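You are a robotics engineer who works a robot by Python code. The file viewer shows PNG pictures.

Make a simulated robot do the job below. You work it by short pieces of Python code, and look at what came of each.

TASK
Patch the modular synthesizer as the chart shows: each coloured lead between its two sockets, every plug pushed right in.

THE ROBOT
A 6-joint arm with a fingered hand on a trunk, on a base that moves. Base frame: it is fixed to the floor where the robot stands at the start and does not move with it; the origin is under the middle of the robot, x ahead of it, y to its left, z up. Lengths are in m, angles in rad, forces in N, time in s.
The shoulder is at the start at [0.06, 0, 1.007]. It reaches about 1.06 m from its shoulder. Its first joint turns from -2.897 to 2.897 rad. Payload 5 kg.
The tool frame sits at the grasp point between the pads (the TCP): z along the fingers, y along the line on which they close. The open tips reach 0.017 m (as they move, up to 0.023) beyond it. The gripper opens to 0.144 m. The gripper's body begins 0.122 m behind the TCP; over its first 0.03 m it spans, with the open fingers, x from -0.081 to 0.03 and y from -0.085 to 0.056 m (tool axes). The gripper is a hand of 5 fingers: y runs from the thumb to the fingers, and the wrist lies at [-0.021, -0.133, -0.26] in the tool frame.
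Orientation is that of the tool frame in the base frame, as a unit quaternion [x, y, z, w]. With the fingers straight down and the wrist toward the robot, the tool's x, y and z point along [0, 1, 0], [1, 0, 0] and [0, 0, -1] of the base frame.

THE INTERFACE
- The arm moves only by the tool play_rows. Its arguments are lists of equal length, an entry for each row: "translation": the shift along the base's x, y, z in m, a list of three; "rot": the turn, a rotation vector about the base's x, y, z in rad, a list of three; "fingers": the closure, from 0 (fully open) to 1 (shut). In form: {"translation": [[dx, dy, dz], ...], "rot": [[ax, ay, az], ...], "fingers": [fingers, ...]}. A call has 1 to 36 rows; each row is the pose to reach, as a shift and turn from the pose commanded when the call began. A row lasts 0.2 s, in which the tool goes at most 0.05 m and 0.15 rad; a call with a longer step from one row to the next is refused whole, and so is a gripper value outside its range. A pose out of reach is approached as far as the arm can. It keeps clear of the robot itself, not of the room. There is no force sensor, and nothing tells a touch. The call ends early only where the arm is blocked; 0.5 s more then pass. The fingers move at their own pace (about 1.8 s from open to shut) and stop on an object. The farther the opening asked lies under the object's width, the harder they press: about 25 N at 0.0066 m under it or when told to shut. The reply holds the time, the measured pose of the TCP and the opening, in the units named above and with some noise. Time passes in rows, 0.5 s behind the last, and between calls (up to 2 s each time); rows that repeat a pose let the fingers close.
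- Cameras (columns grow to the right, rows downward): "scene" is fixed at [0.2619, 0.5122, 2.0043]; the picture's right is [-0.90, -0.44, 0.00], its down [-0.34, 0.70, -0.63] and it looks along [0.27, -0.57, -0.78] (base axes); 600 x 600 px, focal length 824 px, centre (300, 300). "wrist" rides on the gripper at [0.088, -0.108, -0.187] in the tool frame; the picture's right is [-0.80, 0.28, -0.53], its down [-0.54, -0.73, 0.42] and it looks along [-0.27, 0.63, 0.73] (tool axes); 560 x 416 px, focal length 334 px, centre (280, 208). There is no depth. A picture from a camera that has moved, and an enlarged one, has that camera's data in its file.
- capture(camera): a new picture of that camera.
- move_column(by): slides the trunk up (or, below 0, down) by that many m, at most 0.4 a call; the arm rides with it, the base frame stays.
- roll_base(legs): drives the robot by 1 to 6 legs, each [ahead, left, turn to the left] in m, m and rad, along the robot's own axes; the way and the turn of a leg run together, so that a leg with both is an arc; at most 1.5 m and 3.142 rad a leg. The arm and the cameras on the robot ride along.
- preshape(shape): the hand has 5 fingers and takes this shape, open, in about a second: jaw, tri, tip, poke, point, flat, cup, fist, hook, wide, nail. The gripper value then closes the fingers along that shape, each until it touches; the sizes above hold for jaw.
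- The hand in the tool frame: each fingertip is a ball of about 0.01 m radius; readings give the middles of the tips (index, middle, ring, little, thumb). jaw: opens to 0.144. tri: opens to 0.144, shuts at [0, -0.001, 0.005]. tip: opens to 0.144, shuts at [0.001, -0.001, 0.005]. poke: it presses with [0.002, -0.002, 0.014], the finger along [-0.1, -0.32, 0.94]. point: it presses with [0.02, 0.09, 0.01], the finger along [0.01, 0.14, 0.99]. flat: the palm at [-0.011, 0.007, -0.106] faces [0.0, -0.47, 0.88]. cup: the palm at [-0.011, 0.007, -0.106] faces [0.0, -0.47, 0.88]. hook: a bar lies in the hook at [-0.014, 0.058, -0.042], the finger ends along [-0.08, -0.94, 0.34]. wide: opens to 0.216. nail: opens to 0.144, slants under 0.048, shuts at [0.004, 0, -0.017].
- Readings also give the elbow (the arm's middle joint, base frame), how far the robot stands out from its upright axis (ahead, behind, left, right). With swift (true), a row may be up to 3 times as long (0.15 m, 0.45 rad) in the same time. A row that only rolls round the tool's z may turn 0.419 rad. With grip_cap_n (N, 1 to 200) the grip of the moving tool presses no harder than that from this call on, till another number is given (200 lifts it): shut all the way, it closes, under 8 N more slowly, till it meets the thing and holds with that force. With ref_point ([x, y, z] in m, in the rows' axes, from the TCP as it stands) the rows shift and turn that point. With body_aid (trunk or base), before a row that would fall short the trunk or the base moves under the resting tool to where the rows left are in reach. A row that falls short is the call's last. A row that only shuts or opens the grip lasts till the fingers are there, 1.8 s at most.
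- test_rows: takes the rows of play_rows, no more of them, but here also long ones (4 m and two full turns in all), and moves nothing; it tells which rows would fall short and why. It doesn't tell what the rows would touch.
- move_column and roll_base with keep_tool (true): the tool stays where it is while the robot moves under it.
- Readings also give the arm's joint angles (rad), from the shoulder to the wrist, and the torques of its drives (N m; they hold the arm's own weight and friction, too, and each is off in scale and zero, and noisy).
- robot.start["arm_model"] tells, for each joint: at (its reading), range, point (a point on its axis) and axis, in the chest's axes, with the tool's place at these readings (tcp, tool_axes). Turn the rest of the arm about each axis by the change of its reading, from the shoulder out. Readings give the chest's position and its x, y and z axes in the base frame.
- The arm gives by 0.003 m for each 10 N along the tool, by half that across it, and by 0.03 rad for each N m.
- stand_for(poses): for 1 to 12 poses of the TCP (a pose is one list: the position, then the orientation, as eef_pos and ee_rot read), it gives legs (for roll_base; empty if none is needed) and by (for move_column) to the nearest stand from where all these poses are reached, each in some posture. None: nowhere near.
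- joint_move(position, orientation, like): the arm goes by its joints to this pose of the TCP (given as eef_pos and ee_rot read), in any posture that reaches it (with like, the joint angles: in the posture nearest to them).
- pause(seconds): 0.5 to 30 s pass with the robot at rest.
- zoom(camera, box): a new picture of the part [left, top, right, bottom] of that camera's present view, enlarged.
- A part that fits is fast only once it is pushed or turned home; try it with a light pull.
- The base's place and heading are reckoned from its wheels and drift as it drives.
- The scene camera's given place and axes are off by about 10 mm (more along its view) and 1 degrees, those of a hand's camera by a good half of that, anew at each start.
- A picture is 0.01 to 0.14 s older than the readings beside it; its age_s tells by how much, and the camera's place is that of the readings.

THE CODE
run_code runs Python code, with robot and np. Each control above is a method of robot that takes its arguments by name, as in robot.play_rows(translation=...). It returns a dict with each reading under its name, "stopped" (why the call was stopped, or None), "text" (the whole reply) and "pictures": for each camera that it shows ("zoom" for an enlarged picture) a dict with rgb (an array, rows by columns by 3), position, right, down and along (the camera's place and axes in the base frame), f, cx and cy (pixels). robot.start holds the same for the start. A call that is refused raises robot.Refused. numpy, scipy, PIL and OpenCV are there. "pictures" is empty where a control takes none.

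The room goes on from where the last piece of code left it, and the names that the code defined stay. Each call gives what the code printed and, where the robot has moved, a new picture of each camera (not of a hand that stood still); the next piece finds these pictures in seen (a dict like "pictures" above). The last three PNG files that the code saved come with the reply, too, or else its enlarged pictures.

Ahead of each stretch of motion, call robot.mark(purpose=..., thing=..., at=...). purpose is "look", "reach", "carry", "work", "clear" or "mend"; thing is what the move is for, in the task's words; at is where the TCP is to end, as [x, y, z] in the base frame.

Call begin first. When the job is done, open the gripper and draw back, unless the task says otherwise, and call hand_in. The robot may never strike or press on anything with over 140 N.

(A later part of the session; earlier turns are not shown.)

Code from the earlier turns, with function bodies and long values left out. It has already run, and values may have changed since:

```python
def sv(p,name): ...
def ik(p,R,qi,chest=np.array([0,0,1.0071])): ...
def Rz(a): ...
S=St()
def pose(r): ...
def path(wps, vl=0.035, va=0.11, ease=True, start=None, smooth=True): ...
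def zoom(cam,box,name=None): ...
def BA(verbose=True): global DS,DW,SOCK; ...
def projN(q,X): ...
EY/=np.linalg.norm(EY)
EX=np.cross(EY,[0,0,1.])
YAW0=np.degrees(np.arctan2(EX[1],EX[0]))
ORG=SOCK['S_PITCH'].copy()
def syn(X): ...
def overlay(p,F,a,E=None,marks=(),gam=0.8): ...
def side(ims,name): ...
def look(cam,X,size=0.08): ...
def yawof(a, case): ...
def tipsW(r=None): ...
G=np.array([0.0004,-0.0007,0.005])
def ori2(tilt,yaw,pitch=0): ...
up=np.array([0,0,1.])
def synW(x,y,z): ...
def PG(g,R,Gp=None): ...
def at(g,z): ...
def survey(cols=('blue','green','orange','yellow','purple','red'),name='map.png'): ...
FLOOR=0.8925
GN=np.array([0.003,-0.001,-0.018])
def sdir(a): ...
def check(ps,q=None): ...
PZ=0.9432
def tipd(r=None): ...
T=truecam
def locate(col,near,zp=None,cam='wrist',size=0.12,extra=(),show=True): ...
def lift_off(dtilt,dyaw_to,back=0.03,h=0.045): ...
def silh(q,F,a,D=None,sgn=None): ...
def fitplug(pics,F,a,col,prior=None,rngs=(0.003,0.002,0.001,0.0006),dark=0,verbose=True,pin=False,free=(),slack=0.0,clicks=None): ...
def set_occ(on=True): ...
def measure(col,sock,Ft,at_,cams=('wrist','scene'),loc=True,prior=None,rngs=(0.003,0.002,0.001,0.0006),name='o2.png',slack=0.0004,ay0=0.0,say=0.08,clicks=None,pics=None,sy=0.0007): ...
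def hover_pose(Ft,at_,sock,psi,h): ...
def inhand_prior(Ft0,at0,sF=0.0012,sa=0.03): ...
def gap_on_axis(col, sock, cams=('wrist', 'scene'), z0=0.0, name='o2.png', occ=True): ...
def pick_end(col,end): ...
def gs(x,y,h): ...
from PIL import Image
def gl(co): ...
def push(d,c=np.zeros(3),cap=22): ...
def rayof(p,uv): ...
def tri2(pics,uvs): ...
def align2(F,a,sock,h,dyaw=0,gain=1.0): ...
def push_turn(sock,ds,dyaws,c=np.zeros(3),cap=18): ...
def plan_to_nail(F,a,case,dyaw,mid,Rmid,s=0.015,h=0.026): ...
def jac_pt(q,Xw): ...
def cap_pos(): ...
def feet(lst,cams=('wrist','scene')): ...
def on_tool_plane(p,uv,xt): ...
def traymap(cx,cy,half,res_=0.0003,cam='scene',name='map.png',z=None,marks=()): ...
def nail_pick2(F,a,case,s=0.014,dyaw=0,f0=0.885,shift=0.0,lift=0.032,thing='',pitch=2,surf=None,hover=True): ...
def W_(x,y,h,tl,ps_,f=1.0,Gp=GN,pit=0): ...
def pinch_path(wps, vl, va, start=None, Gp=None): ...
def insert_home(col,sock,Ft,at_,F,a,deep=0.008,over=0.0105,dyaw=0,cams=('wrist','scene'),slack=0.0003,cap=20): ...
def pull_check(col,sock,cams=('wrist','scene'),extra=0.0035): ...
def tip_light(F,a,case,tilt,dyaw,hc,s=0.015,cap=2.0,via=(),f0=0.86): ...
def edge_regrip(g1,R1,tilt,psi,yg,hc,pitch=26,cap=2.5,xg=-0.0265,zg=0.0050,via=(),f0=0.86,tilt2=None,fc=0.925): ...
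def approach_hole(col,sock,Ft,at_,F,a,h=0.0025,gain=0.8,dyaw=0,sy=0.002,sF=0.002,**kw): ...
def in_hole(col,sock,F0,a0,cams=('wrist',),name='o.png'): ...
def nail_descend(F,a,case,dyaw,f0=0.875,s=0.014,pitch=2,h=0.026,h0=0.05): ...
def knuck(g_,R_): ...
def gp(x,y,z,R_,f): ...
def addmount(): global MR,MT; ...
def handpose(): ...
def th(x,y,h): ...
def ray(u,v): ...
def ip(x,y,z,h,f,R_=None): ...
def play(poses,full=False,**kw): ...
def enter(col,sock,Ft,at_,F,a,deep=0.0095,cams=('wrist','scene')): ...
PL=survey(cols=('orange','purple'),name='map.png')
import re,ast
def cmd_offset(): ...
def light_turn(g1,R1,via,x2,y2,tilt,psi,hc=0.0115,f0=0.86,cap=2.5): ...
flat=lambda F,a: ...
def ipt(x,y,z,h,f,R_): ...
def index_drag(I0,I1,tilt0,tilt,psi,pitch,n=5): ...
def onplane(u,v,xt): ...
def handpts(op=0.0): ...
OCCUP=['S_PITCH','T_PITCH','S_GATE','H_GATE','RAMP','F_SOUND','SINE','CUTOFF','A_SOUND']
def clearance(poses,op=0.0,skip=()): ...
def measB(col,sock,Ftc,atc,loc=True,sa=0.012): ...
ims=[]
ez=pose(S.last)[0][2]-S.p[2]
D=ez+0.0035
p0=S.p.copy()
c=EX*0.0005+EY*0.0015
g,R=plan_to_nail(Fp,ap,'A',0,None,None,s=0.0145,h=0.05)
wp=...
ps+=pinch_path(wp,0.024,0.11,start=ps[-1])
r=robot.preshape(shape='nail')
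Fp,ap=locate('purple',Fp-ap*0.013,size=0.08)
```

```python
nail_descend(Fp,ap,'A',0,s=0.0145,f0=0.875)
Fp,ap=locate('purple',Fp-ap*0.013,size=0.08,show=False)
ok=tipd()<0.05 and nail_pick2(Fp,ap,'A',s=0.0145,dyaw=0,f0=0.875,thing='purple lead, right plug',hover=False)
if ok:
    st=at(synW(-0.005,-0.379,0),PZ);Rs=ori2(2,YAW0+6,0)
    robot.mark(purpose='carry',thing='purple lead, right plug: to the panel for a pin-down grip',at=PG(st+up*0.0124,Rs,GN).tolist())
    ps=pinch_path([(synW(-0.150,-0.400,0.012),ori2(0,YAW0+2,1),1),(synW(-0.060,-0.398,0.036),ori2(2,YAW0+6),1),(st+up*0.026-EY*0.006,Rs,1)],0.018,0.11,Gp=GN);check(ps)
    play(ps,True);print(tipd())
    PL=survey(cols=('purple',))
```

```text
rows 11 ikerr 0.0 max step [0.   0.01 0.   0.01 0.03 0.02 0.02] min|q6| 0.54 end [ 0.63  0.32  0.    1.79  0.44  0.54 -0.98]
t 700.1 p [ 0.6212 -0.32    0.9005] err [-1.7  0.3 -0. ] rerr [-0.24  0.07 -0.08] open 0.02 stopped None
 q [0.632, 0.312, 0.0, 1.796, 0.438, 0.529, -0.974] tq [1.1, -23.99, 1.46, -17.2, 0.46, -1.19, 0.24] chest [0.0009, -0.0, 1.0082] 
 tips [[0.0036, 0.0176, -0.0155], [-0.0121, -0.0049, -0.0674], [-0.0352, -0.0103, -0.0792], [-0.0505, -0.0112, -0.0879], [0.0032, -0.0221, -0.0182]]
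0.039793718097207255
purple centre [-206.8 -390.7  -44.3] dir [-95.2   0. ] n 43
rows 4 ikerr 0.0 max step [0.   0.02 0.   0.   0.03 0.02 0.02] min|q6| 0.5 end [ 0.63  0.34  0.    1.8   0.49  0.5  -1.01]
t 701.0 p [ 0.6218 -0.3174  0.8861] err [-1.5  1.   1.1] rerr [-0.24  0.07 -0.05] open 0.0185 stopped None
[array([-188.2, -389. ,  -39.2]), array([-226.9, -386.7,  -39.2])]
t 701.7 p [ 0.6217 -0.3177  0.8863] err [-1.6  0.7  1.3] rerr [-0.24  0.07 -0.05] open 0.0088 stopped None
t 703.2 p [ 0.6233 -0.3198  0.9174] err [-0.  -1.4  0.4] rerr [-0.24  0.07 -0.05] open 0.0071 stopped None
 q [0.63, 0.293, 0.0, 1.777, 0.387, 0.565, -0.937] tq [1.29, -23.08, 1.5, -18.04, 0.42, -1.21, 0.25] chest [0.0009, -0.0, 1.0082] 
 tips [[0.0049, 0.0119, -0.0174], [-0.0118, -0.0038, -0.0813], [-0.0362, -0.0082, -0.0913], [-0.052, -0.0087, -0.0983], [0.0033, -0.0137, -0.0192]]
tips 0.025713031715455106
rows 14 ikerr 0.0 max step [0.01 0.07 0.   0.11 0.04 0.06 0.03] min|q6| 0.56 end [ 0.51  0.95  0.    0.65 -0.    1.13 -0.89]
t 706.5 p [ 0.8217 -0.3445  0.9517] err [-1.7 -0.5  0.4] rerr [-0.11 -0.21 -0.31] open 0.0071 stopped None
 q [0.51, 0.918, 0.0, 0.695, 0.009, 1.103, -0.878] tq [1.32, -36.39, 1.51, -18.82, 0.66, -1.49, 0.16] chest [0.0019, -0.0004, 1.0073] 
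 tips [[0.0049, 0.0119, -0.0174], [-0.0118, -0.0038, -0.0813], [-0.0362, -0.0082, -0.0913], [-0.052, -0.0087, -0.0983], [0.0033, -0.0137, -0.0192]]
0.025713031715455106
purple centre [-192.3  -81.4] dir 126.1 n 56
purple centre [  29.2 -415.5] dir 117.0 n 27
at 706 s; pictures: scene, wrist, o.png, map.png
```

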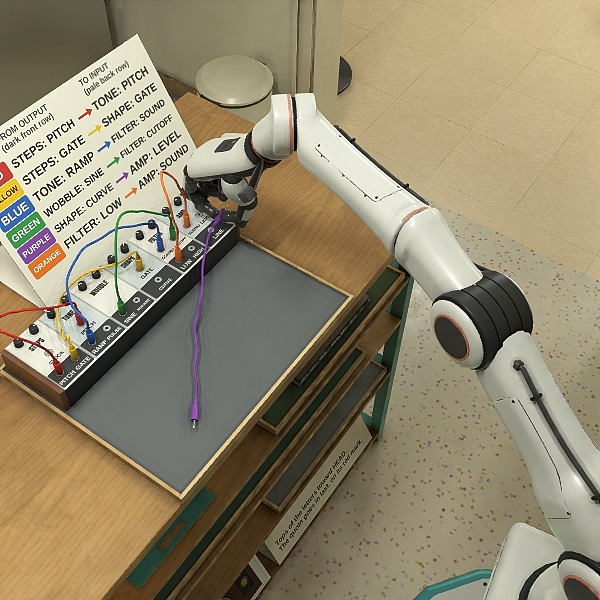

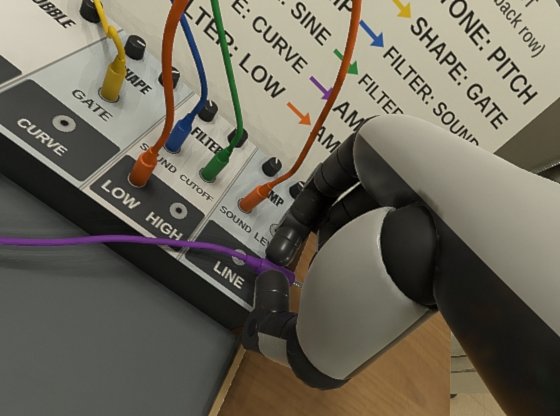

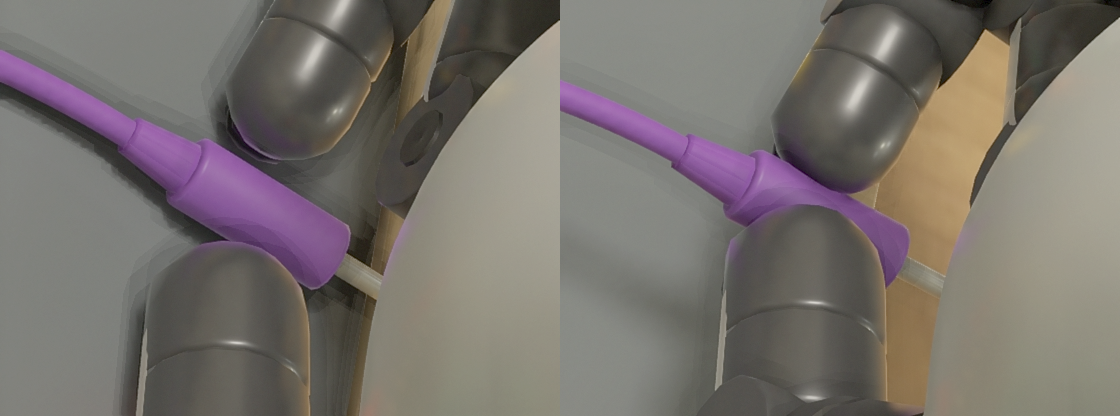

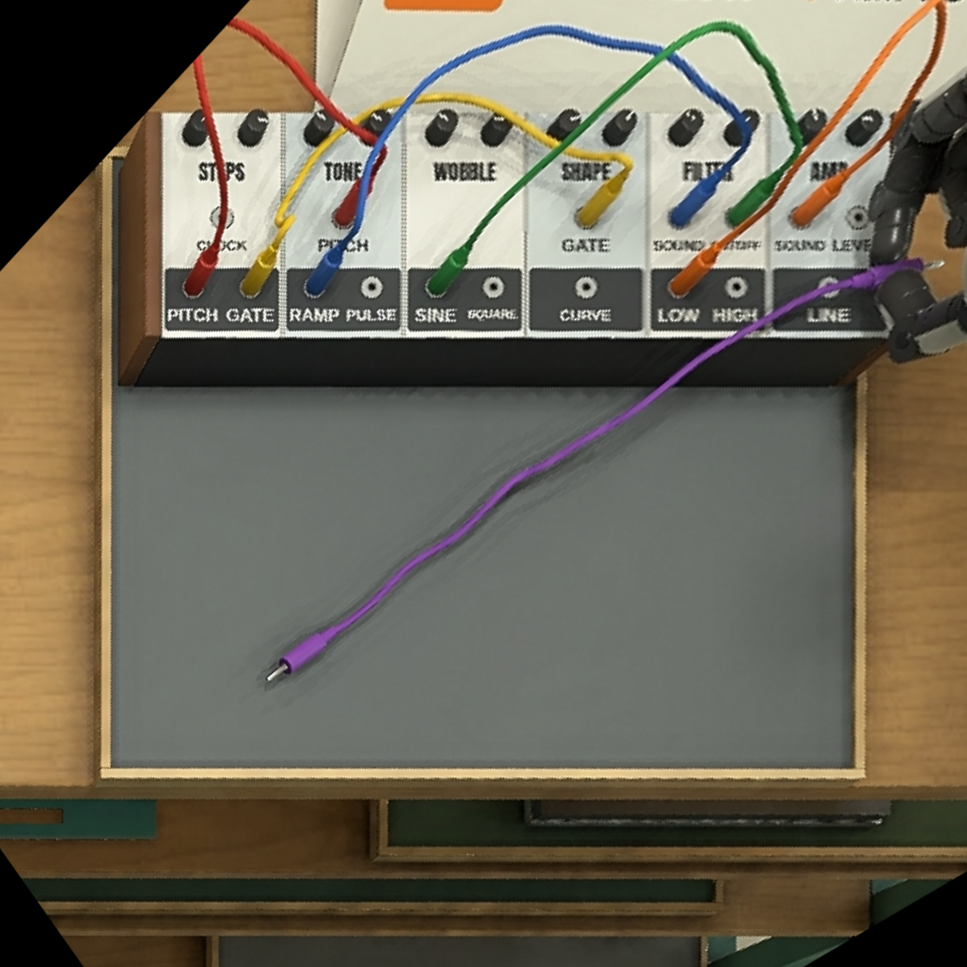

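```python
st=at(synW(-0.003,-0.378,0),PZ)
ps=path([(PG(st+up*0.0122,Rs,GN),Rs,1.0)],vl=0.008);ps+=[(ps[-1][0],Rs,0.85)]
play(ps,True)
Fp,ap=locate('purple',st,zp=ORG[2]+0.0058,size=0.08)
print('rel yaw A',yawof(ap,'A')-YAW0,[(syn(t_)*1000).round(1) for t_ in tipsW()])
if syn(Fp-ap*0.013)[0]>-0.015:
    lift_off(22,YAW0+8,back=0.066,h=0.042)
    print(clearance([(S.p,S.R,0)],68))
    r=robot.preshape(shape='tip');S.f=0.0;S.last=r
    Fp,ap=locate('purple',Fp-ap*0.013,zp=ORG[2]+0.0058,size=0.1)
    print('rel yaw A',yawof(ap,'A')-YAW0,[(syn(t_)*1000).round(1) for t_ in tipsW()])
```

```text
t 708.8 p [ 0.8257 -0.3381  0.9366] err [-0.7 -0.7 -0.9] rerr [-0.03 -0.29 -0.31] open 0.0212 stopped None
 q [0.499, 0.915, 0.0, 0.737, 0.026, 1.056, -0.866] tq [0.9, -35.73, 1.36, -18.85, 0.58, -1.47, 0.2] chest [0.0019, -0.0004, 1.0073] 
 tips [[0.0027, 0.0207, -0.0158], [-0.0122, -0.005, -0.0679], [-0.0366, -0.0088, -0.0806], [-0.0517, -0.0116, -0.0882], [0.003, -0.0216, -0.0183]]
purple centre [  -2.7 -381.8    5.7] dir [-71.4  -0.1] n 56
rel yaw A 18.600515668318703 [array([  18. , -377.1,   10.3]), array([ -24.1, -380.9,   12.5])]
rows 7 ikerr 0.0 max step [0.02 0.1  0.   0.16 0.06 0.11 0.05] min|q6| 0.68 end [ 0.41  0.53  0.    1.29 -0.24  0.68 -0.67]
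t 710.8 p [ 0.7592 -0.3278  0.9781] err [-1.9 -0.  -1.4] rerr [-0.1  -0.49 -0.04] open 0.0235 stopped None
{'A_SOUND': 16}
purple centre [   0.1 -380.9    5.4] dir [-71.3   0.3] n 54
rel yaw A 18.653982739380535 [array([   7.8, -373.1,   31.7]), array([-149.7, -392.4,   30.9])]
at 714 s; pictures: scene, wrist, o.png
```

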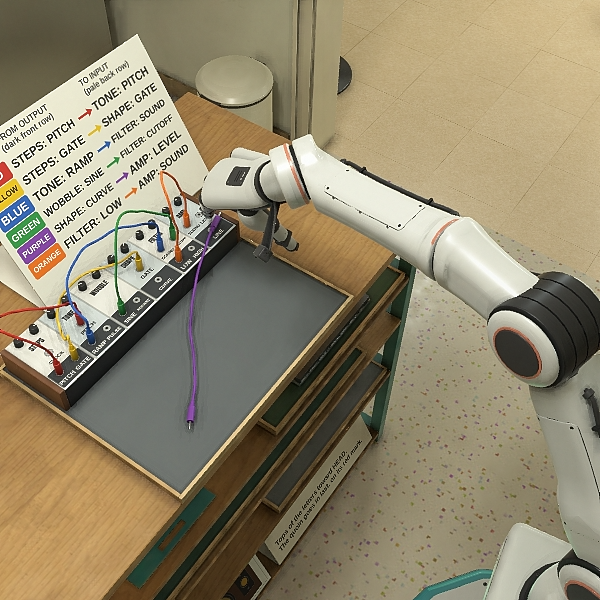

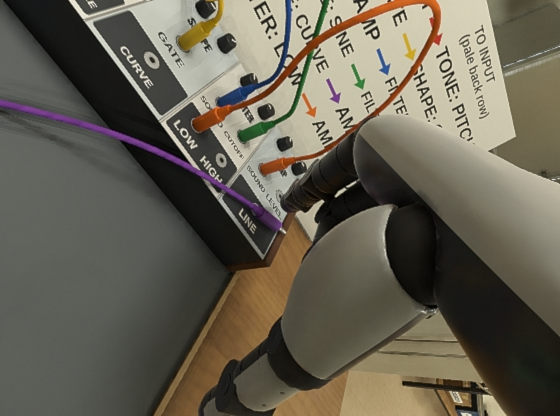

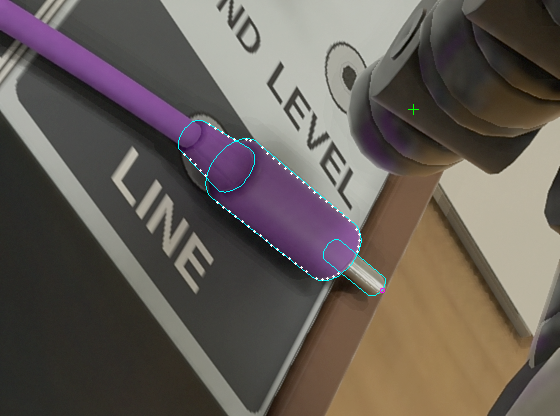

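```python
sm=lambda t:t*t*(3-2*t)
I0=np.array([0.0158,-0.3732]);i0=syn(S.p+S.R@(G+np.array([0,0.081,0])));n=11;ps=[];ops=[]
for i in range(n):
    t=(i+1)/n;f=min(0.705,0.12*(i+1));h=0.082-0.0695*min(0.705,max(0,0.11*(i+0.3)))
    R_=ori2(22+35*sm(t),YAW0+8+5*t,24*sm(max(0,(t-0.2)/0.8)))
    ps.append(ipt(i0[0]+(I0[0]-i0[0])*t,i0[1]+(I0[1]-i0[1])*t,i0[2]+(0.024-i0[2])*t,h,f,R_));ops.append(h)
R4=ori2(57,YAW0+13,24)
ps+=[ipt(I0[0],I0[1],z,0.033,0.705,R4) for z in (0.018,0.014,0.0128)];ops+=[0.033]*3
check(ps)
for p_,h in zip(ps,ops):
    th_=p_[0]+p_[1]@(G+np.array([0,-h,0]));print((syn(th_)*1000).round(0),clearance([p_],h*1000-13))
```

```text
rows 14 ikerr 0.0 max step [0.02 0.02 0.   0.07 0.56 0.13 0.55] min|q6| 0.32 end [ 0.25  0.61  0.    1.68 -2.65  0.78  1.54]
[-145. -395.   32.] {'A_SOUND': 16}
[-130. -394.   31.] {'A_SOUND': 14}
[-114. -393.   29.] {'A_SOUND': 12}
[ -98. -392.   24.] {'A_SOUND': 11}
[ -82. -390.   19.] {'A_SOUND': 10}
[ -66. -388.   14.] {'A_SOUND': 8}
[ -50. -385.   11.] {'A_SOUND': 7}
[ -47. -386.    6.] {'A_SOUND': 7}
[ -45. -386.    2.] {'A_SOUND': 7}
[ -44. -386.   -1.] {'CUTOFF': 20, 'A_SOUND': 7}
[ -43. -387.   -3.] {'CUTOFF': 19, 'A_SOUND': 7, 'LOW': 19}
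[ -43. -387.   -9.] {'CUTOFF': 17, 'A_SOUND': 7, 'LOW': 14}
[ -43. -387.  -13.] {'CUTOFF': 16, 'A_SOUND': 7, 'LOW': 11}
[ -43. -387.  -14.] {'CUTOFF': 16, 'A_SOUND': 7, 'LOW': 10}
at 714 s; pictures: none, as the robot has not moved
```

```python
n=13;ps=[]
for i in range(n):
    t=(i+1)/n;f=min(0.705,0.12*(i+1));h=0.082-0.0695*min(0.705,max(0,0.11*(i+0.3)))
    R_=ori2(22+35*(0.5*sm(t)+0.5*t),YAW0+8+5*t**2,24*sm(max(0,(t-0.15)/0.85)))
    ps.append(ipt(i0[0]+(I0[0]-i0[0])*t,i0[1]+(I0[1]-i0[1])*t,i0[2]+(0.023-i0[2])*t,h,f,R_))
ps+=[ipt(I0[0],I0[1],z,0.033,0.705,R4) for z in (0.018,0.0145)]
check(ps)
robot.mark(purpose='reach',thing='purple plug on the panel edge',at=ps[-1][0].tolist())
play(ps,True)
print([(syn(t)*1000).round(1) for t in tipsW()],tipd())
def endfit(col,F0,a0,prior=None,name='a.png'):
    Pn,Rn=handpose();m=Pn+Rn@G
    pp=look('wrist',F0-a0*0.014,0.034);set_occ(False)
    F,a,E=fitplug([pp],F0,a0,col,prior=prior,rngs=(0.003,0.002,0.001,0.0006,0.0004),verbose=False)
    d=(F-m)@a;off=F-a*d-m
    print('n',len(E[0]),'rear',(syn(F-a*0.026)*1000).round(1),'front',(syn(F)*1000).round(1),sdir(a),'pinch from front',round(d*1000,1),'offset tool',(Rn.T@off*1000).round(1),'syn',(np.array([off@EX,off@EY,off[2]])*1000).round(1),'a_t',Rn.T@a)
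    side([overlay(pp,F,a,E[0],[m],gam=0.6),overlay(zoom('wrist',[215,215,325,325]),None,None,None,[],gam=0.6)],name)
    return F,a
F,a_=endfit('purple',Fp,ap)
```

```text
rows 15 ikerr 0.0 max step [0.02 0.01 0.   0.07 0.45 0.1  0.43] min|q6| 0.34 end [ 0.25  0.6   0.    1.68 -2.65  0.78  1.54]
t 719.2 p [ 0.8129 -0.3303  0.946 ] err [-1.  -0.1 -0.3] rerr [-0.   -0.19  0.  ] open 0.0423 stopped None
 q [0.248, 0.599, 0.0, 1.691, -2.658, 0.791, 1.548] tq [0.88, -29.67, 1.46, -16.92, -0.84, 2.91, 0.35] chest [0.0011, 0.001, 1.0077] 
 tips [[-0.0005, 0.0309, 0.006], [-0.0121, -0.0062, -0.0669], [-0.035, -0.0111, -0.0789], [-0.0511, -0.0123, -0.0883], [0.0004, -0.0333, 0.0041]]
[array([  13.8, -375. ,   13.9]), array([ -43.8, -386.2,  -12.1])] 0.06423441445206768
n 31 rear [  32.1 -402.1    8.8] front [  34.7 -427.9    9. ] [-84.3   0.4] pinch from front 53.6 offset tool [ 6.2 42.7 10.4] syn [43.5  4.4  7.6] a_t [-0.5895 -0.1106  0.8002]
at 720 s; pictures: scene, wrist, a.png
```

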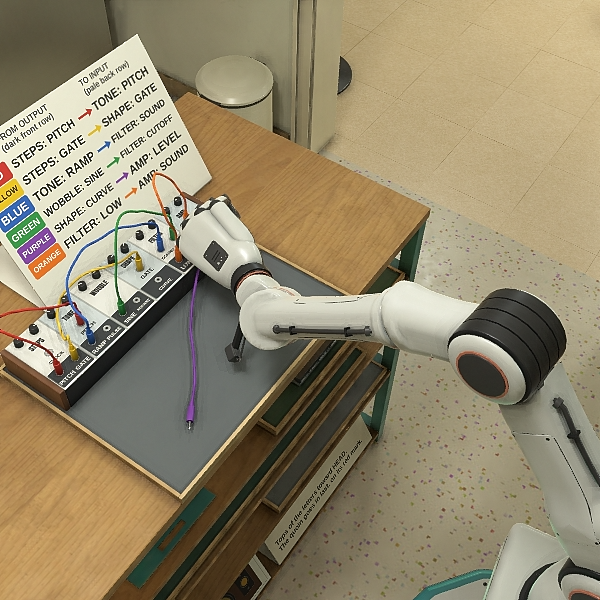

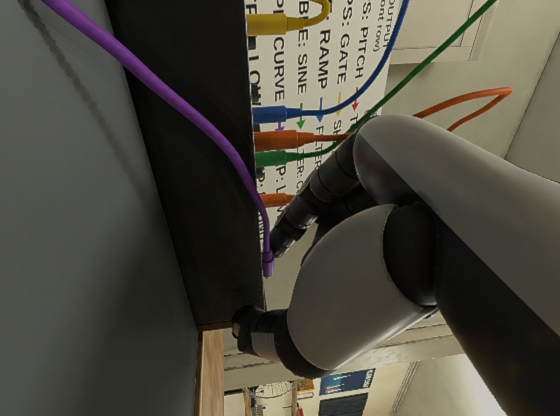

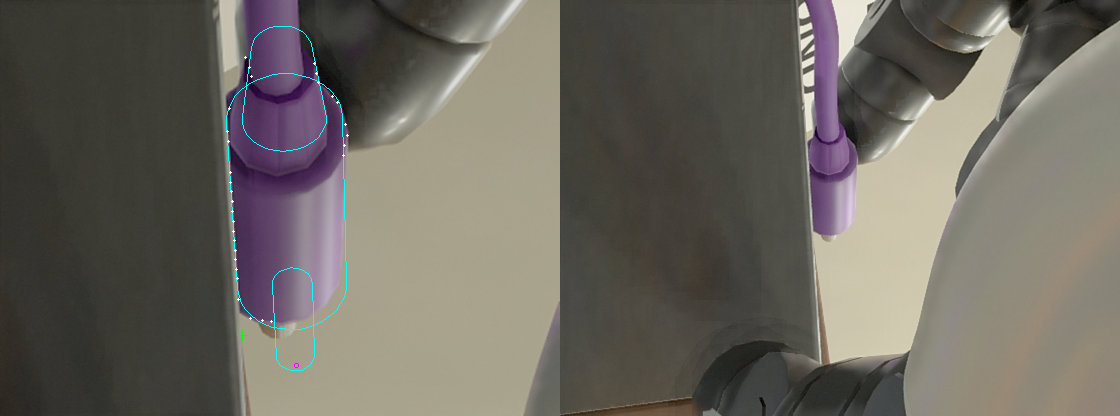

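```python
I1=np.array([-0.0102,-0.3808]);ps=[]
for t in (0.08,0.22,0.37,0.52,0.67,0.81,0.93,1.0,1.0):
    I=I0+(I1-I0)*t;h=max(0.016,0.033-0.017*min(1,t/0.95));f=min(0.925,0.705+(0.033-h)/0.0773)
    ps.append(ipt(I[0],I[1],0.0130,h,f,R4))
robot.mark(purpose='work',thing='slide the purple plug to the panel edge for a centred grip',at=ps[-1][0].tolist())
check(ps);play(ps,True,grip_cap_n=3)
print([(syn(t)*1000).round(1) for t in tipsW()],tipd())
Pn,Rn=handpose();m=Pn+Rn@G;aa=Rz(YAW0-75)@np.array([np.cos(0.1),0,np.sin(0.1)])
F,a_=endfit('purple',m+aa*0.017+up*0.0005,aa,prior=lambda F,a:np.array([((F-a*((F-m)@a)-m)@Rn[:,1])/0.001]))
```

```text
rows 9 ikerr 0.0 max step [0.   0.01 0.   0.01 0.01 0.01 0.01] min|q6| 0.78 end [ 0.26  0.57  0.    1.72 -2.67  0.78  1.55]
t 721.8 p [ 0.8027 -0.3314  0.9517] err [0.2 1.3 0. ] rerr [-0.1  -0.31 -0.05] open 0.0268 stopped None
 q [0.255, 0.569, 0.0, 1.724, -2.67, 0.791, 1.559] tq [1.05, -27.86, 1.31, -16.25, -0.58, 2.72, 0.3] chest [0.0011, 0.001, 1.0077] 
 tips [[0.0006, 0.0217, 0.005], [-0.0126, -0.0053, -0.0755], [-0.0356, -0.009, -0.0861], [-0.0511, -0.0098, -0.0935], [0.0009, -0.0229, 0.0042]]
[array([  -4.5, -378.1,   15.6]), array([ -44.4, -386.4,   -2.6])] 0.044608183105793495
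n 21 rear [ -25.6 -361.9    5.7] front [ -20.5 -387.4    5.6] [-78.8  -0.3] pinch from front 4.3 offset tool [1.3 0.2 0.9] syn [ 0.9  0.2 -1.3] a_t [-0.55   -0.0298  0.8346]
at 728 s; pictures: scene, wrist, a.png
```

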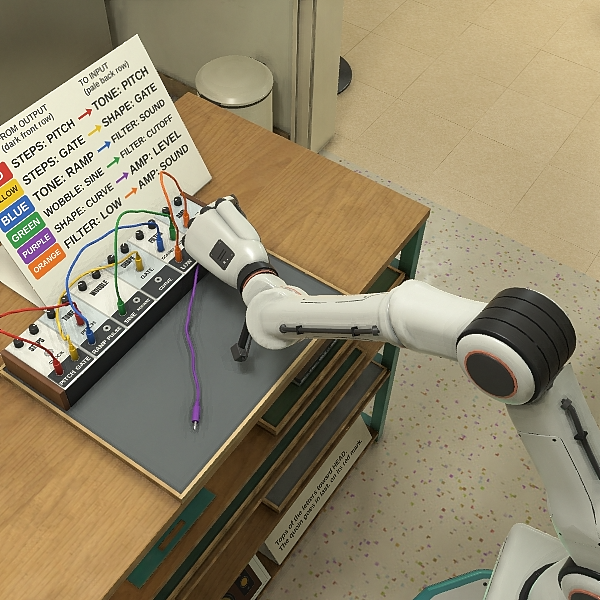

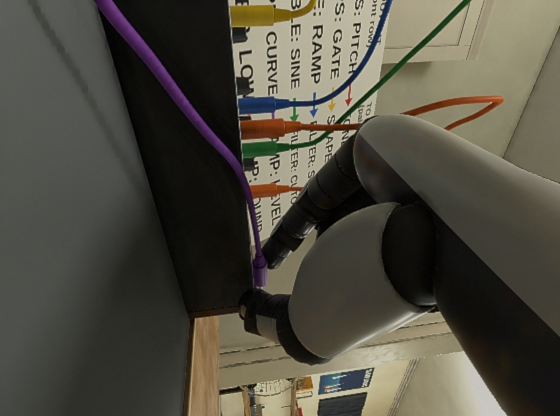

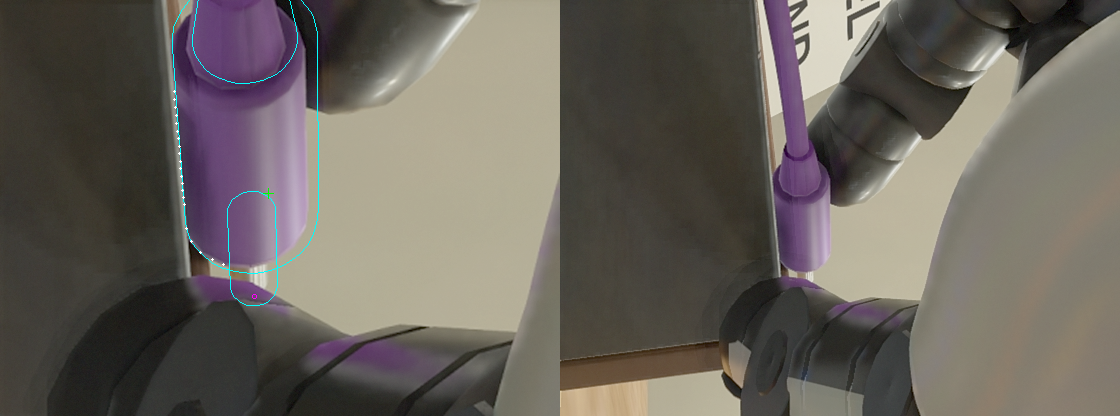

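```python
for x0 in (-0.012,-0.018):
    aa=Rz(YAW0-76)@np.array([1.,0,0]);F0=synW(x0+0.004,-0.398,0.0057)
    F,a_=endfit('purple',F0,aa,prior=lambda F,a:np.array([a[2]/0.03]))
r=robot.test_rows(translation=[[0,0,0]],rot=[[0,0,0]],fingers=[0.925]);print(r['text'])
tp=np.array(ast.literal_eval(re.search(r'frame\): (\[\[.*\]\])',r['text']).group(1)));print((syn(tp[0])*1000).round(1),(syn(tp[4])*1000).round(1))
```

```text
n 31 rear [ -11.6 -377.4    5.8] front [  -7.3 -403.1    5.9] [-80.5   0.3] pinch from front 21.9 offset tool [4.5 9.9 3.7] syn [11.3  1.9 -1.2] a_t [-0.5674 -0.0531  0.8217]
n 19 rear [ -36.8 -351.5    5.4] front [ -34.  -377.4    5.4] [-83.8   0. ] pinch from front -7.3 offset tool [ -1.9 -10.6  -2.8] syn [-11.   -1.2  -1.6] a_t [-0.5815 -0.1075  0.8064]
every row is in reach
fingertips at the last pose, as now bent (base frame): [[0.824, -0.335, 0.957], [0.773, -0.278, 0.996], [0.759, -0.283, 1.017], [0.751, -0.286, 1.033], [0.785, -0.337, 0.942]]
[  -4.3 -379.5   14.9] [ -42.6 -387.2   -0.1]
at 739 s; pictures: scene, wrist, a.png
```

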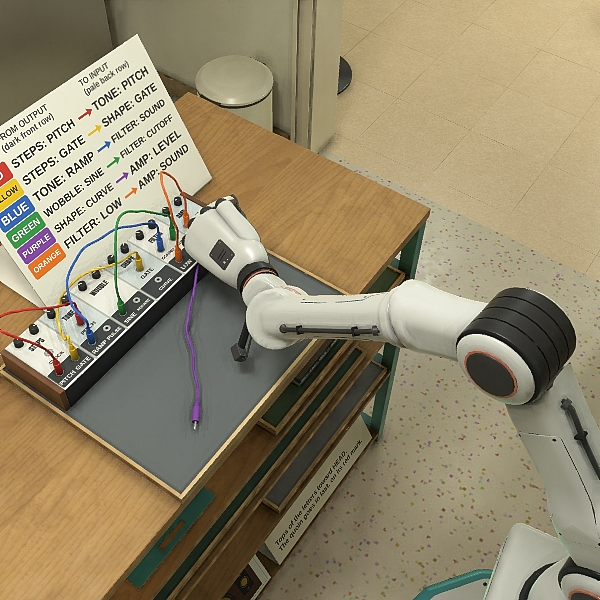

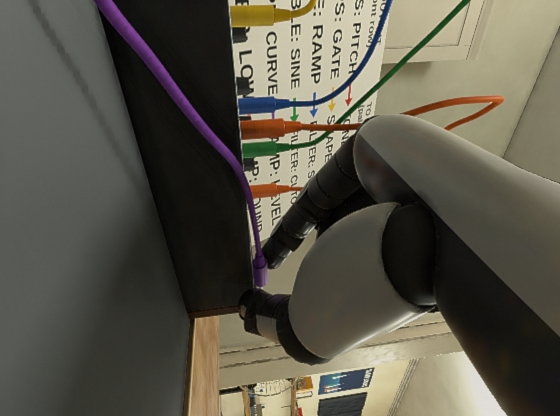

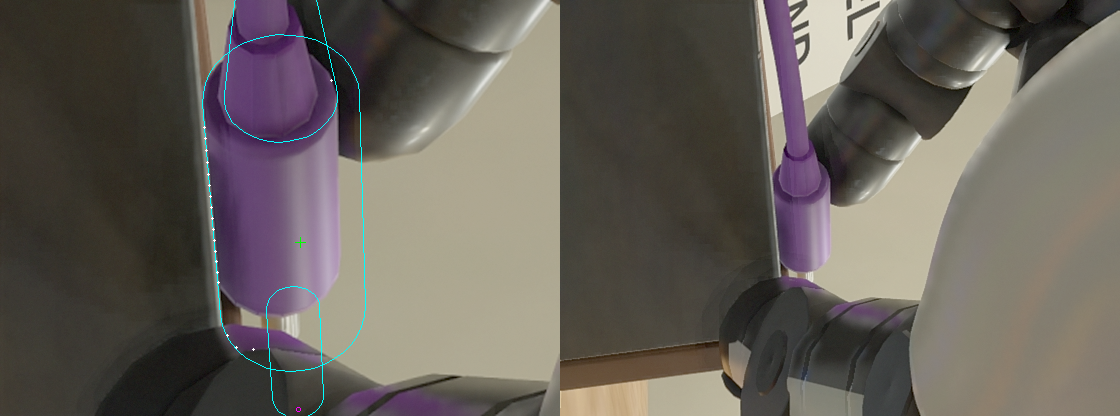

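```python
pp=zoom('wrist',[240,250,282,292]);overlay(pp,None,None,None,[],gam=0.5).resize((1120,832),Image.LANCZOS).save('a.png')
q=T(pp);Pn,Rn=handpose();m=Pn+Rn@G
print(q['f'],(syn(q['position'])*1000).round(1),(syn(m)*1000).round(1),(m-q['position'])@q['along'],projN(q,m)*2)
```

```text
3307.7 [-182.9 -200.2   -2.6] [ -22.3 -383.4    6.9] 0.2381926118774324 [602.855  572.5517]
at 743 s; pictures: a.png
```

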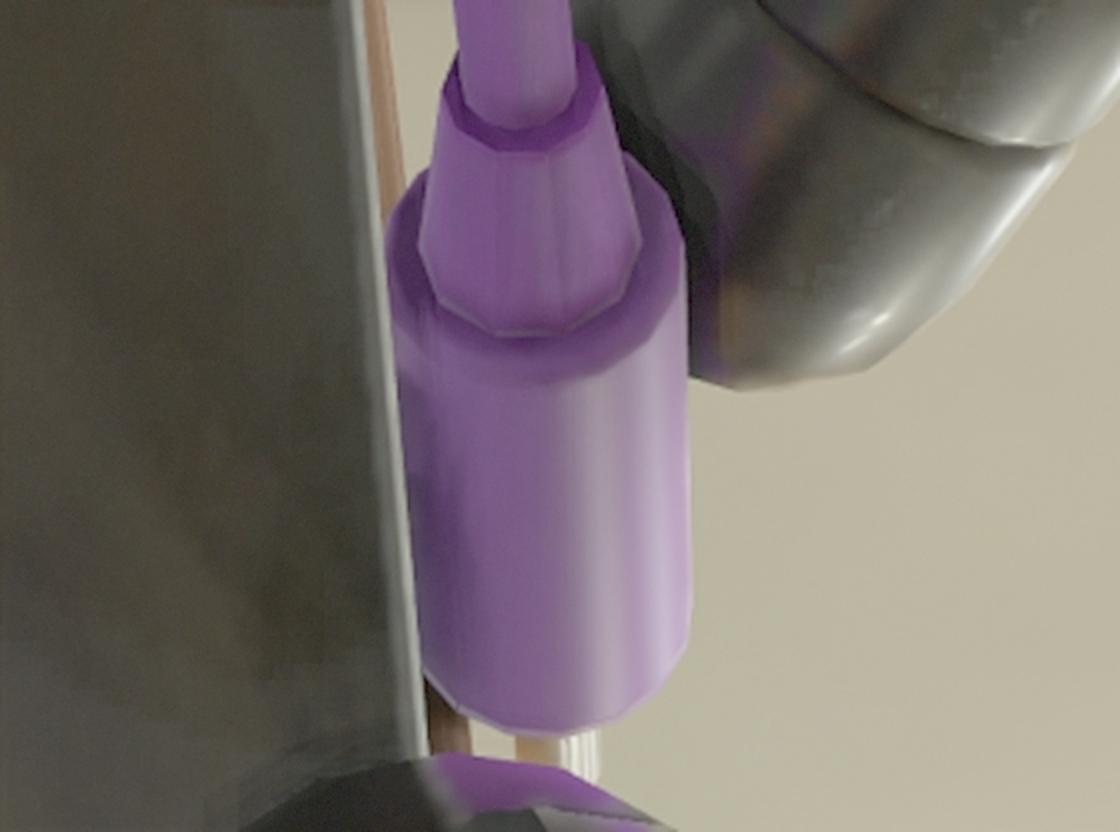

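```python
Rc=np.c_[q['right'],q['down'],q['along']]
def ray(u,v): return Rc@np.array([(u/2-q['cx'])/q['f'],(v/2-q['cy'])/q['f'],1.0])
from scipy.optimize import brentq
for dep in (0.232,0.236,0.239,0.242):
    B=q['position']+ray(535,258)*dep
    d2=brentq(lambda d:np.linalg.norm(q['position']+ray(553,606)*d-B)-0.026,dep+0.005,dep+0.04);Fx=q['position']+ray(553,606)*d2;aa=(Fx-B)/0.026
    it=synW(-0.0043,-0.3795,0.0149);s_i=(Fx-it)@aa
    print(dep,'rear',(syn(B)*1000).round(1),'front',(syn(Fx)*1000).round(1),sdir(aa),'pinch s',round((Fx-m)@aa*1000,1),'index s',round(s_i*1000,1),'index dist',round(np.linalg.norm(Fx-aa*s_i-it)*1000,1))
```

```text
0.232 rear [ -19.6 -369.8    5.4] front [ -13.4 -395.     5.5] [-76.3   0.2] pinch s 13.4 index s 12.9 index dist 15.7
0.236 rear [ -16.8 -372.7    5.5] front [ -10.8 -398.     5.6] [-76.8   0.1] pinch s 16.8 index s 16.5 index dist 14.1
0.239 rear [ -14.7 -374.9    5.7] front [  -8.9 -400.2    5.7] [-77.2   0.1] pinch s 19.4 index s 19.2 index dist 12.9
0.242 rear [ -12.5 -377.1    5.8] front [  -6.9 -402.5    5.8] [-77.6   0.1] pinch s 21.9 index s 21.8 index dist 11.8
at 743 s; pictures: none, as the robot has not moved
```

```python
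ps=[ipt(-0.0015,-0.3776,0.0142,0.022,0.85,R4),ipt(-0.0015,-0.3776,0.0125,0.022,0.85,R4),ipt(-0.005,-0.3784,0.0124,0.022,0.85,R4),ipt(-0.0085,-0.3793,0.0124,0.022,0.85,R4),ipt(-0.0108,-0.3799,0.0125,0.0195,0.885,R4),ipt(-0.0112,-0.3800,0.0127,0.016,0.925,R4),ipt(-0.0112,-0.3800,0.0127,0.016,0.925,R4)]
check(ps);play(ps,True,grip_cap_n=8)
print([(syn(t)*1000).round(1) for t in tipsW()],tipd())
pp=zoom('wrist',[240,250,290,300]);Pn,Rn=handpose();m=Pn+Rn@G
overlay(pp,None,None,None,[m],gam=0.5).resize((1120,832),Image.LANCZOS).save('a.png')
```

```text
rows 7 ikerr 0.0 max step [0.   0.01 0.   0.02 0.01 0.01 0.01] min|q6| 0.78 end [ 0.26  0.57  0.    1.72 -2.67  0.78  1.55]
t 746.4 p [ 0.8016 -0.3314  0.9513] err [-0.   0.3 -0.1] rerr [-0.09 -0.17 -0.12] open 0.0154 stopped None
 q [0.257, 0.565, 0.0, 1.731, -2.674, 0.792, 1.56] tq [1.12, -29.07, 1.55, -16.89, -0.84, 2.99, 0.43] chest [0.0011, 0.0009, 1.0077] 
 tips [[0.0018, 0.0134, 0.0042], [-0.0115, -0.0048, -0.0786], [-0.0349, -0.0085, -0.0888], [-0.0508, -0.0104, -0.0959], [-0.0003, -0.0153, 0.0029]]
[array([ -13. , -378.6,   11.2]), array([ -39.5, -384.7,    1.7])] 0.02880607574800844
at 746 s; pictures: scene, wrist, a.png
```

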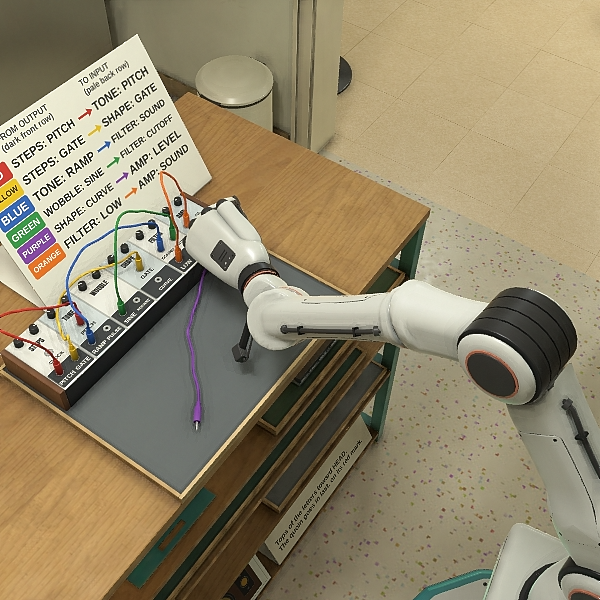

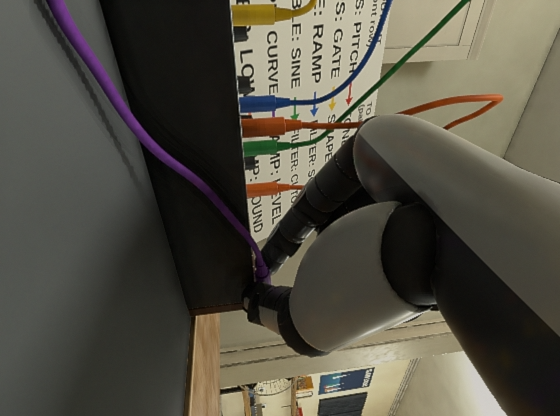

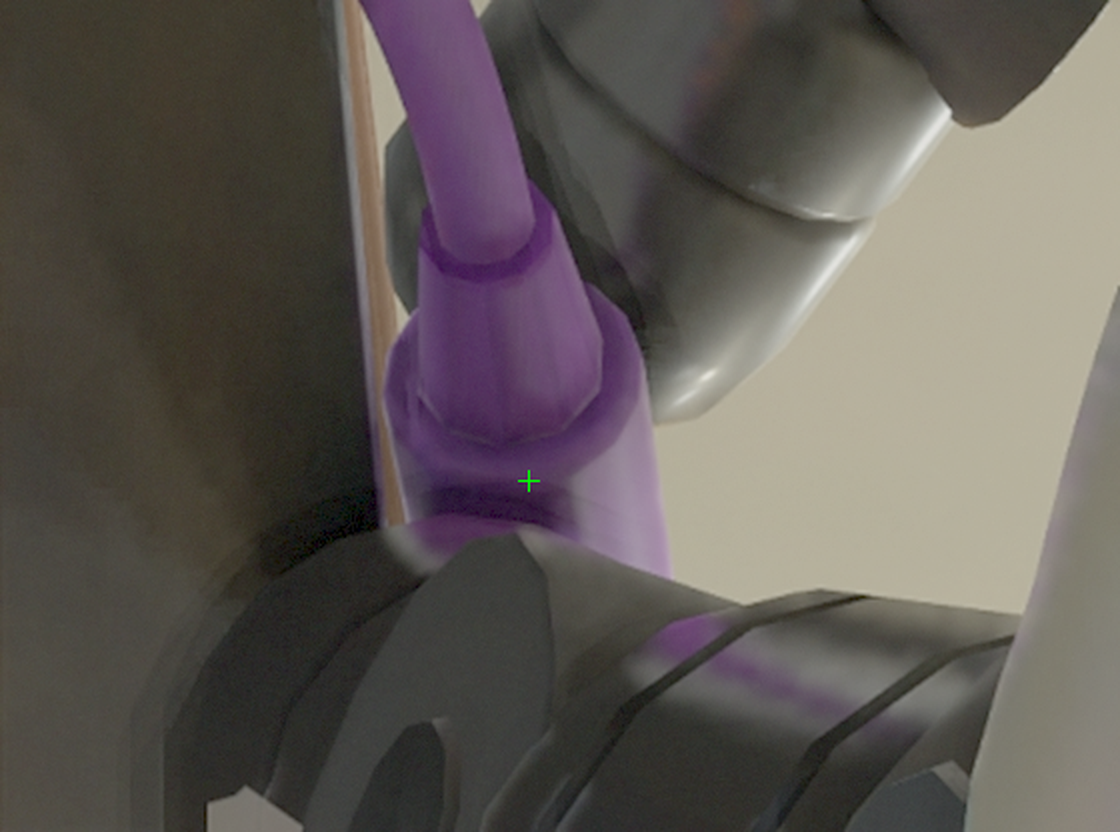

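```python
at0=np.array([-0.58,0.01,0.81]);at0/=np.linalg.norm(at0);Ft0=G+at0*0.0168
qn=np.array([0.6,0.9,0,0.9,0.6,0.9,-0.4])
for ps_ in (-20,-26,-32):
    Ph,Rh=hover_pose(Ft0,at0,'LEVEL',ps_,0.012);q_,e=ik(Ph,Rh,qn);print(ps_,round(e,4),q_.round(2),clearance([(Ph-up*0.028,Rh,1)],8))
r=play([(S.p,S.R,1.0)],True,grip_cap_n=10);g3=S.p+S.R@G
Ph,Rh=hover_pose(Ft0,at0,'LEVEL',-25,0.012)
robot.mark(purpose='carry',thing='purple lead, right plug to AMP: LEVEL',at=Ph.tolist())
Rm=ori2(50,YAW0+6,17)
r=play(path([(PG(g3+up*0.025-EY*0.002-EX*0.004,Rm),Rm,1.0)],vl=0.012),True,grip_cap_n=13)
print(tipd())
if tipd()>0.0235:
    gh=Ph+Rh@G
    ps=pinch_path([(synW(-0.012,-0.392,0.050),ori2(12,YAW0-6,6),1.0),(synW(0.020,-0.390,0.053),ori2(-22,YAW0-20,1),1.0),(gh+up*0.004,Rh,1.0)],0.018,0.11)+[(Ph,Rh,1.0)];check(ps);print(clearance(ps))
    r=play(ps,True);print(tipd())
    Ft,at_,F,a_=measure('purple','LEVEL',Ft0,at0,prior=inhand_prior(Ft0,at0,sF=0.003,sa=0.08),slack=0.0003,say=0.2,sy=0.0015,rngs=(0.004,0.003,0.002,0.001,0.0006))
```

```text
-20 0.0025 [ 0.62  1.22  0.    0.21  0.27  1.31 -0.38] {'A_SOUND': 17, 'knob': 9}
-26 0.0 [ 0.6   1.01  0.    0.6   0.35  1.06 -0.31] {'A_SOUND': 15, 'knob': 10}
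-32 0.0 [ 0.58  0.9   0.    0.78  0.35  0.9  -0.18] {'A_SOUND': 13, 'knob': 12}
t 747.1 p [ 0.8016 -0.3313  0.9514] err [-0.   0.4  0. ] rerr [-0.09 -0.17 -0.12] open 0.0118 stopped None
 q [0.257, 0.565, 0.0, 1.731, -2.674, 0.792, 1.56] tq [1.03, -28.81, 1.46, -17.15, -0.76, 2.89, 0.36] chest [0.0011, 0.001, 1.0077] 
 tips [[0.0015, 0.0134, 0.005], [-0.0118, -0.0024, -0.0841], [-0.0353, -0.0067, -0.0928], [-0.0519, -0.0088, -0.1003], [-0.0003, -0.0142, 0.0022]]
t 749.2 p [ 0.7989 -0.333   0.9765] err [ 0.8  0.5 -0.4] rerr [-0.18 -0.14 -0.01] open 0.0096 stopped None
 q [0.244, 0.522, 0.0, 1.604, -2.091, 0.588, 1.122] tq [1.62, -28.42, 1.38, -18.91, -1.01, 1.51, 0.36] chest [0.0011, 0.001, 1.0077] 
 tips [[0.0015, 0.0134, 0.005], [-0.0115, -0.004, -0.0841], [-0.0362, -0.0059, -0.0935], [-0.0519, -0.0088, -0.1003], [-0.0003, -0.0131, 0.0042]]
0.026573106705840777
rows 18 ikerr 0.0 max step [0.03 0.06 0.   0.11 0.38 0.12 0.32] min|q6| 0.43 end [ 0.6   1.03  0.    0.56  0.34  1.09 -0.32]
{'A_SOUND': 16}
t 754.1 p [ 0.8665 -0.3465  0.988 ] err [ 0.3  1.5 -0.7] rerr [-0.1   0.14 -0.45] open 0.0095 stopped None
 q [0.602, 1.002, 0.0, 0.6, 0.347, 1.07, -0.318] tq [1.02, -37.55, 1.48, -18.64, 1.04, -1.07, 0.1] chest [0.0023, -0.0022, 1.0073] 
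 tips [[0.0015, 0.0134, 0.005], [-0.0115, -0.004, -0.0841], [-0.0362, -0.0059, -0.0935], [-0.0519, -0.0088, -0.1003], [-0.0003, -0.0131, 0.0042]]
0.026573106705840777
sockets seen ['LINE', 'HIGH', 'CURVE']
dv mrad/mm [-0.4 -0.4  1.7 -0.7  0.2 -0.2] rms 0.14
purple F [ 0.8668 -0.3468  0.9668] a [-0.0617 -0.0862 -0.9944] n [18, 22] mad 0.28 sd mm [0.53 0.37 0.57] deg [1.1 0.5] {} [[-0.2 -0.  -0.1]]
tool F [-0.0115 -0.0005  0.0185] a [-0.6621  0.0073  0.7494] in-hand angle 48.5 pinch from front 18.0 offset [0. 0. 0.]
tip-socket mm (syn) [-0.95 -3.29 10.78] tilt deg [-2.8 -5.4]
at 755 s; pictures: scene, wrist, o2.png
```

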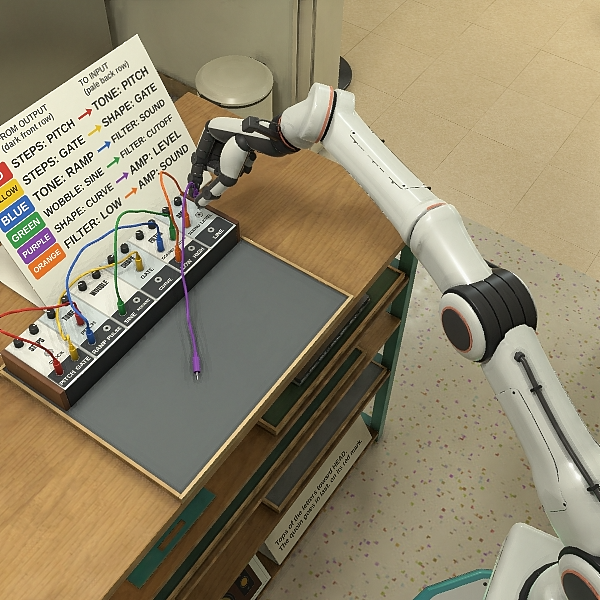

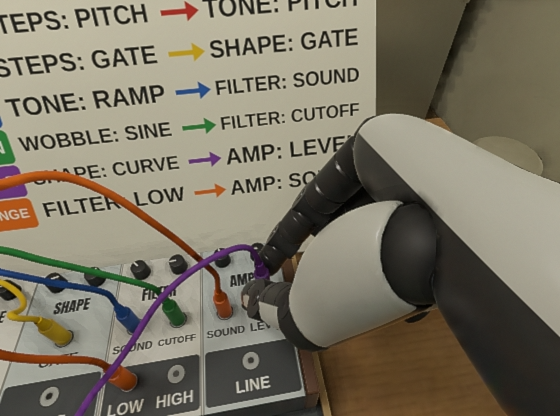

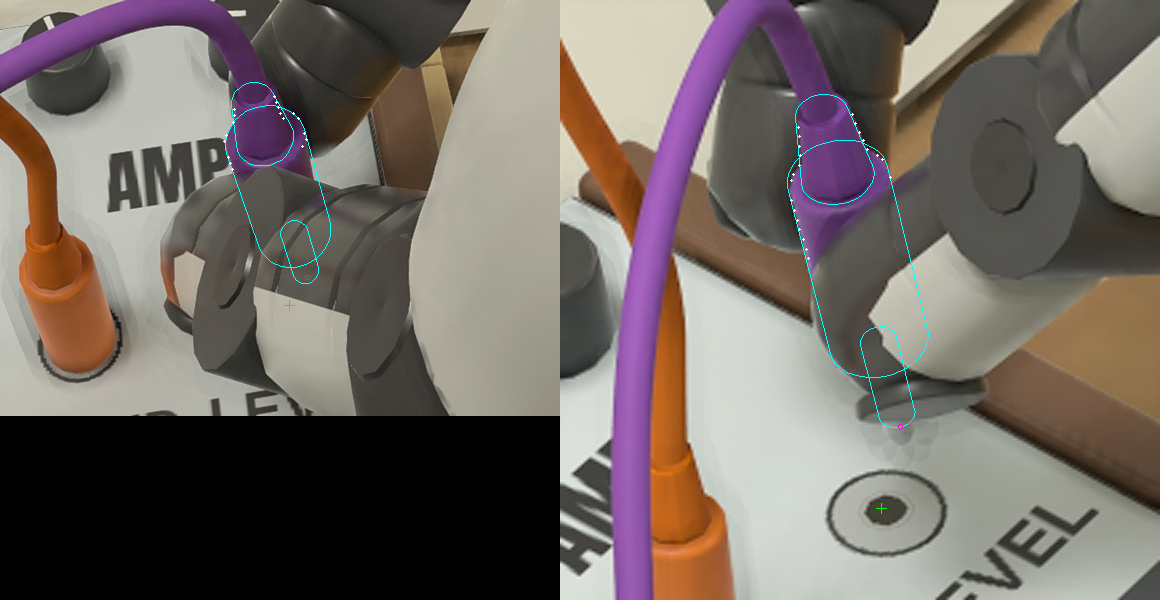

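```python
Ft,at_,F,a_=approach_hole('purple','LEVEL',Ft,at_,F,a_,h=0.003,gain=0.85,sy=0.0015)
print(tipd())
```

```text
t 755.7 p [ 0.866  -0.3485  0.981 ] err [ 0.3 -1.   0.2] rerr [-0.07  0.29 -0.22] open 0.0095 stopped None
 q [0.627, 0.997, 0.0, 0.67, 0.497, 1.035, -0.391] tq [0.78, -37.24, 1.46, -18.8, 1.31, -0.77, 0.1] chest [0.0023, -0.0022, 1.0073] 
 tips [[0.0015, 0.0134, 0.005], [-0.0115, -0.004, -0.0841], [-0.0362, -0.0059, -0.0935], [-0.0519, -0.0088, -0.1003], [0.0013, -0.0126, 0.0043]]
sockets seen ['LINE', 'HIGH', 'CURVE']
dv mrad/mm [-0.1  0.1  0.6  0.6 -0.4 -1.3] rms 0.23
purple F [ 0.8671 -0.3438  0.9591] a [-0.0415  0.0246 -0.9988] n [15, 29] mad 0.21 sd mm [0.43 0.3  0.49] deg [0.8 0.4] {} [[-0.2  0.  -0.1]]
tool F [-0.0111 -0.0016  0.0188] a [-0.6508 -0.0399  0.7582] in-hand angle 49.4 pinch from front 18.0 offset [ 0.2 -0.2  0.1]
tip-socket mm (syn) [-0.98  1.36  3.01] tilt deg [-2.6  1. ]
0.026010190310722454
at 756 s; pictures: scene, wrist, o2.png
```

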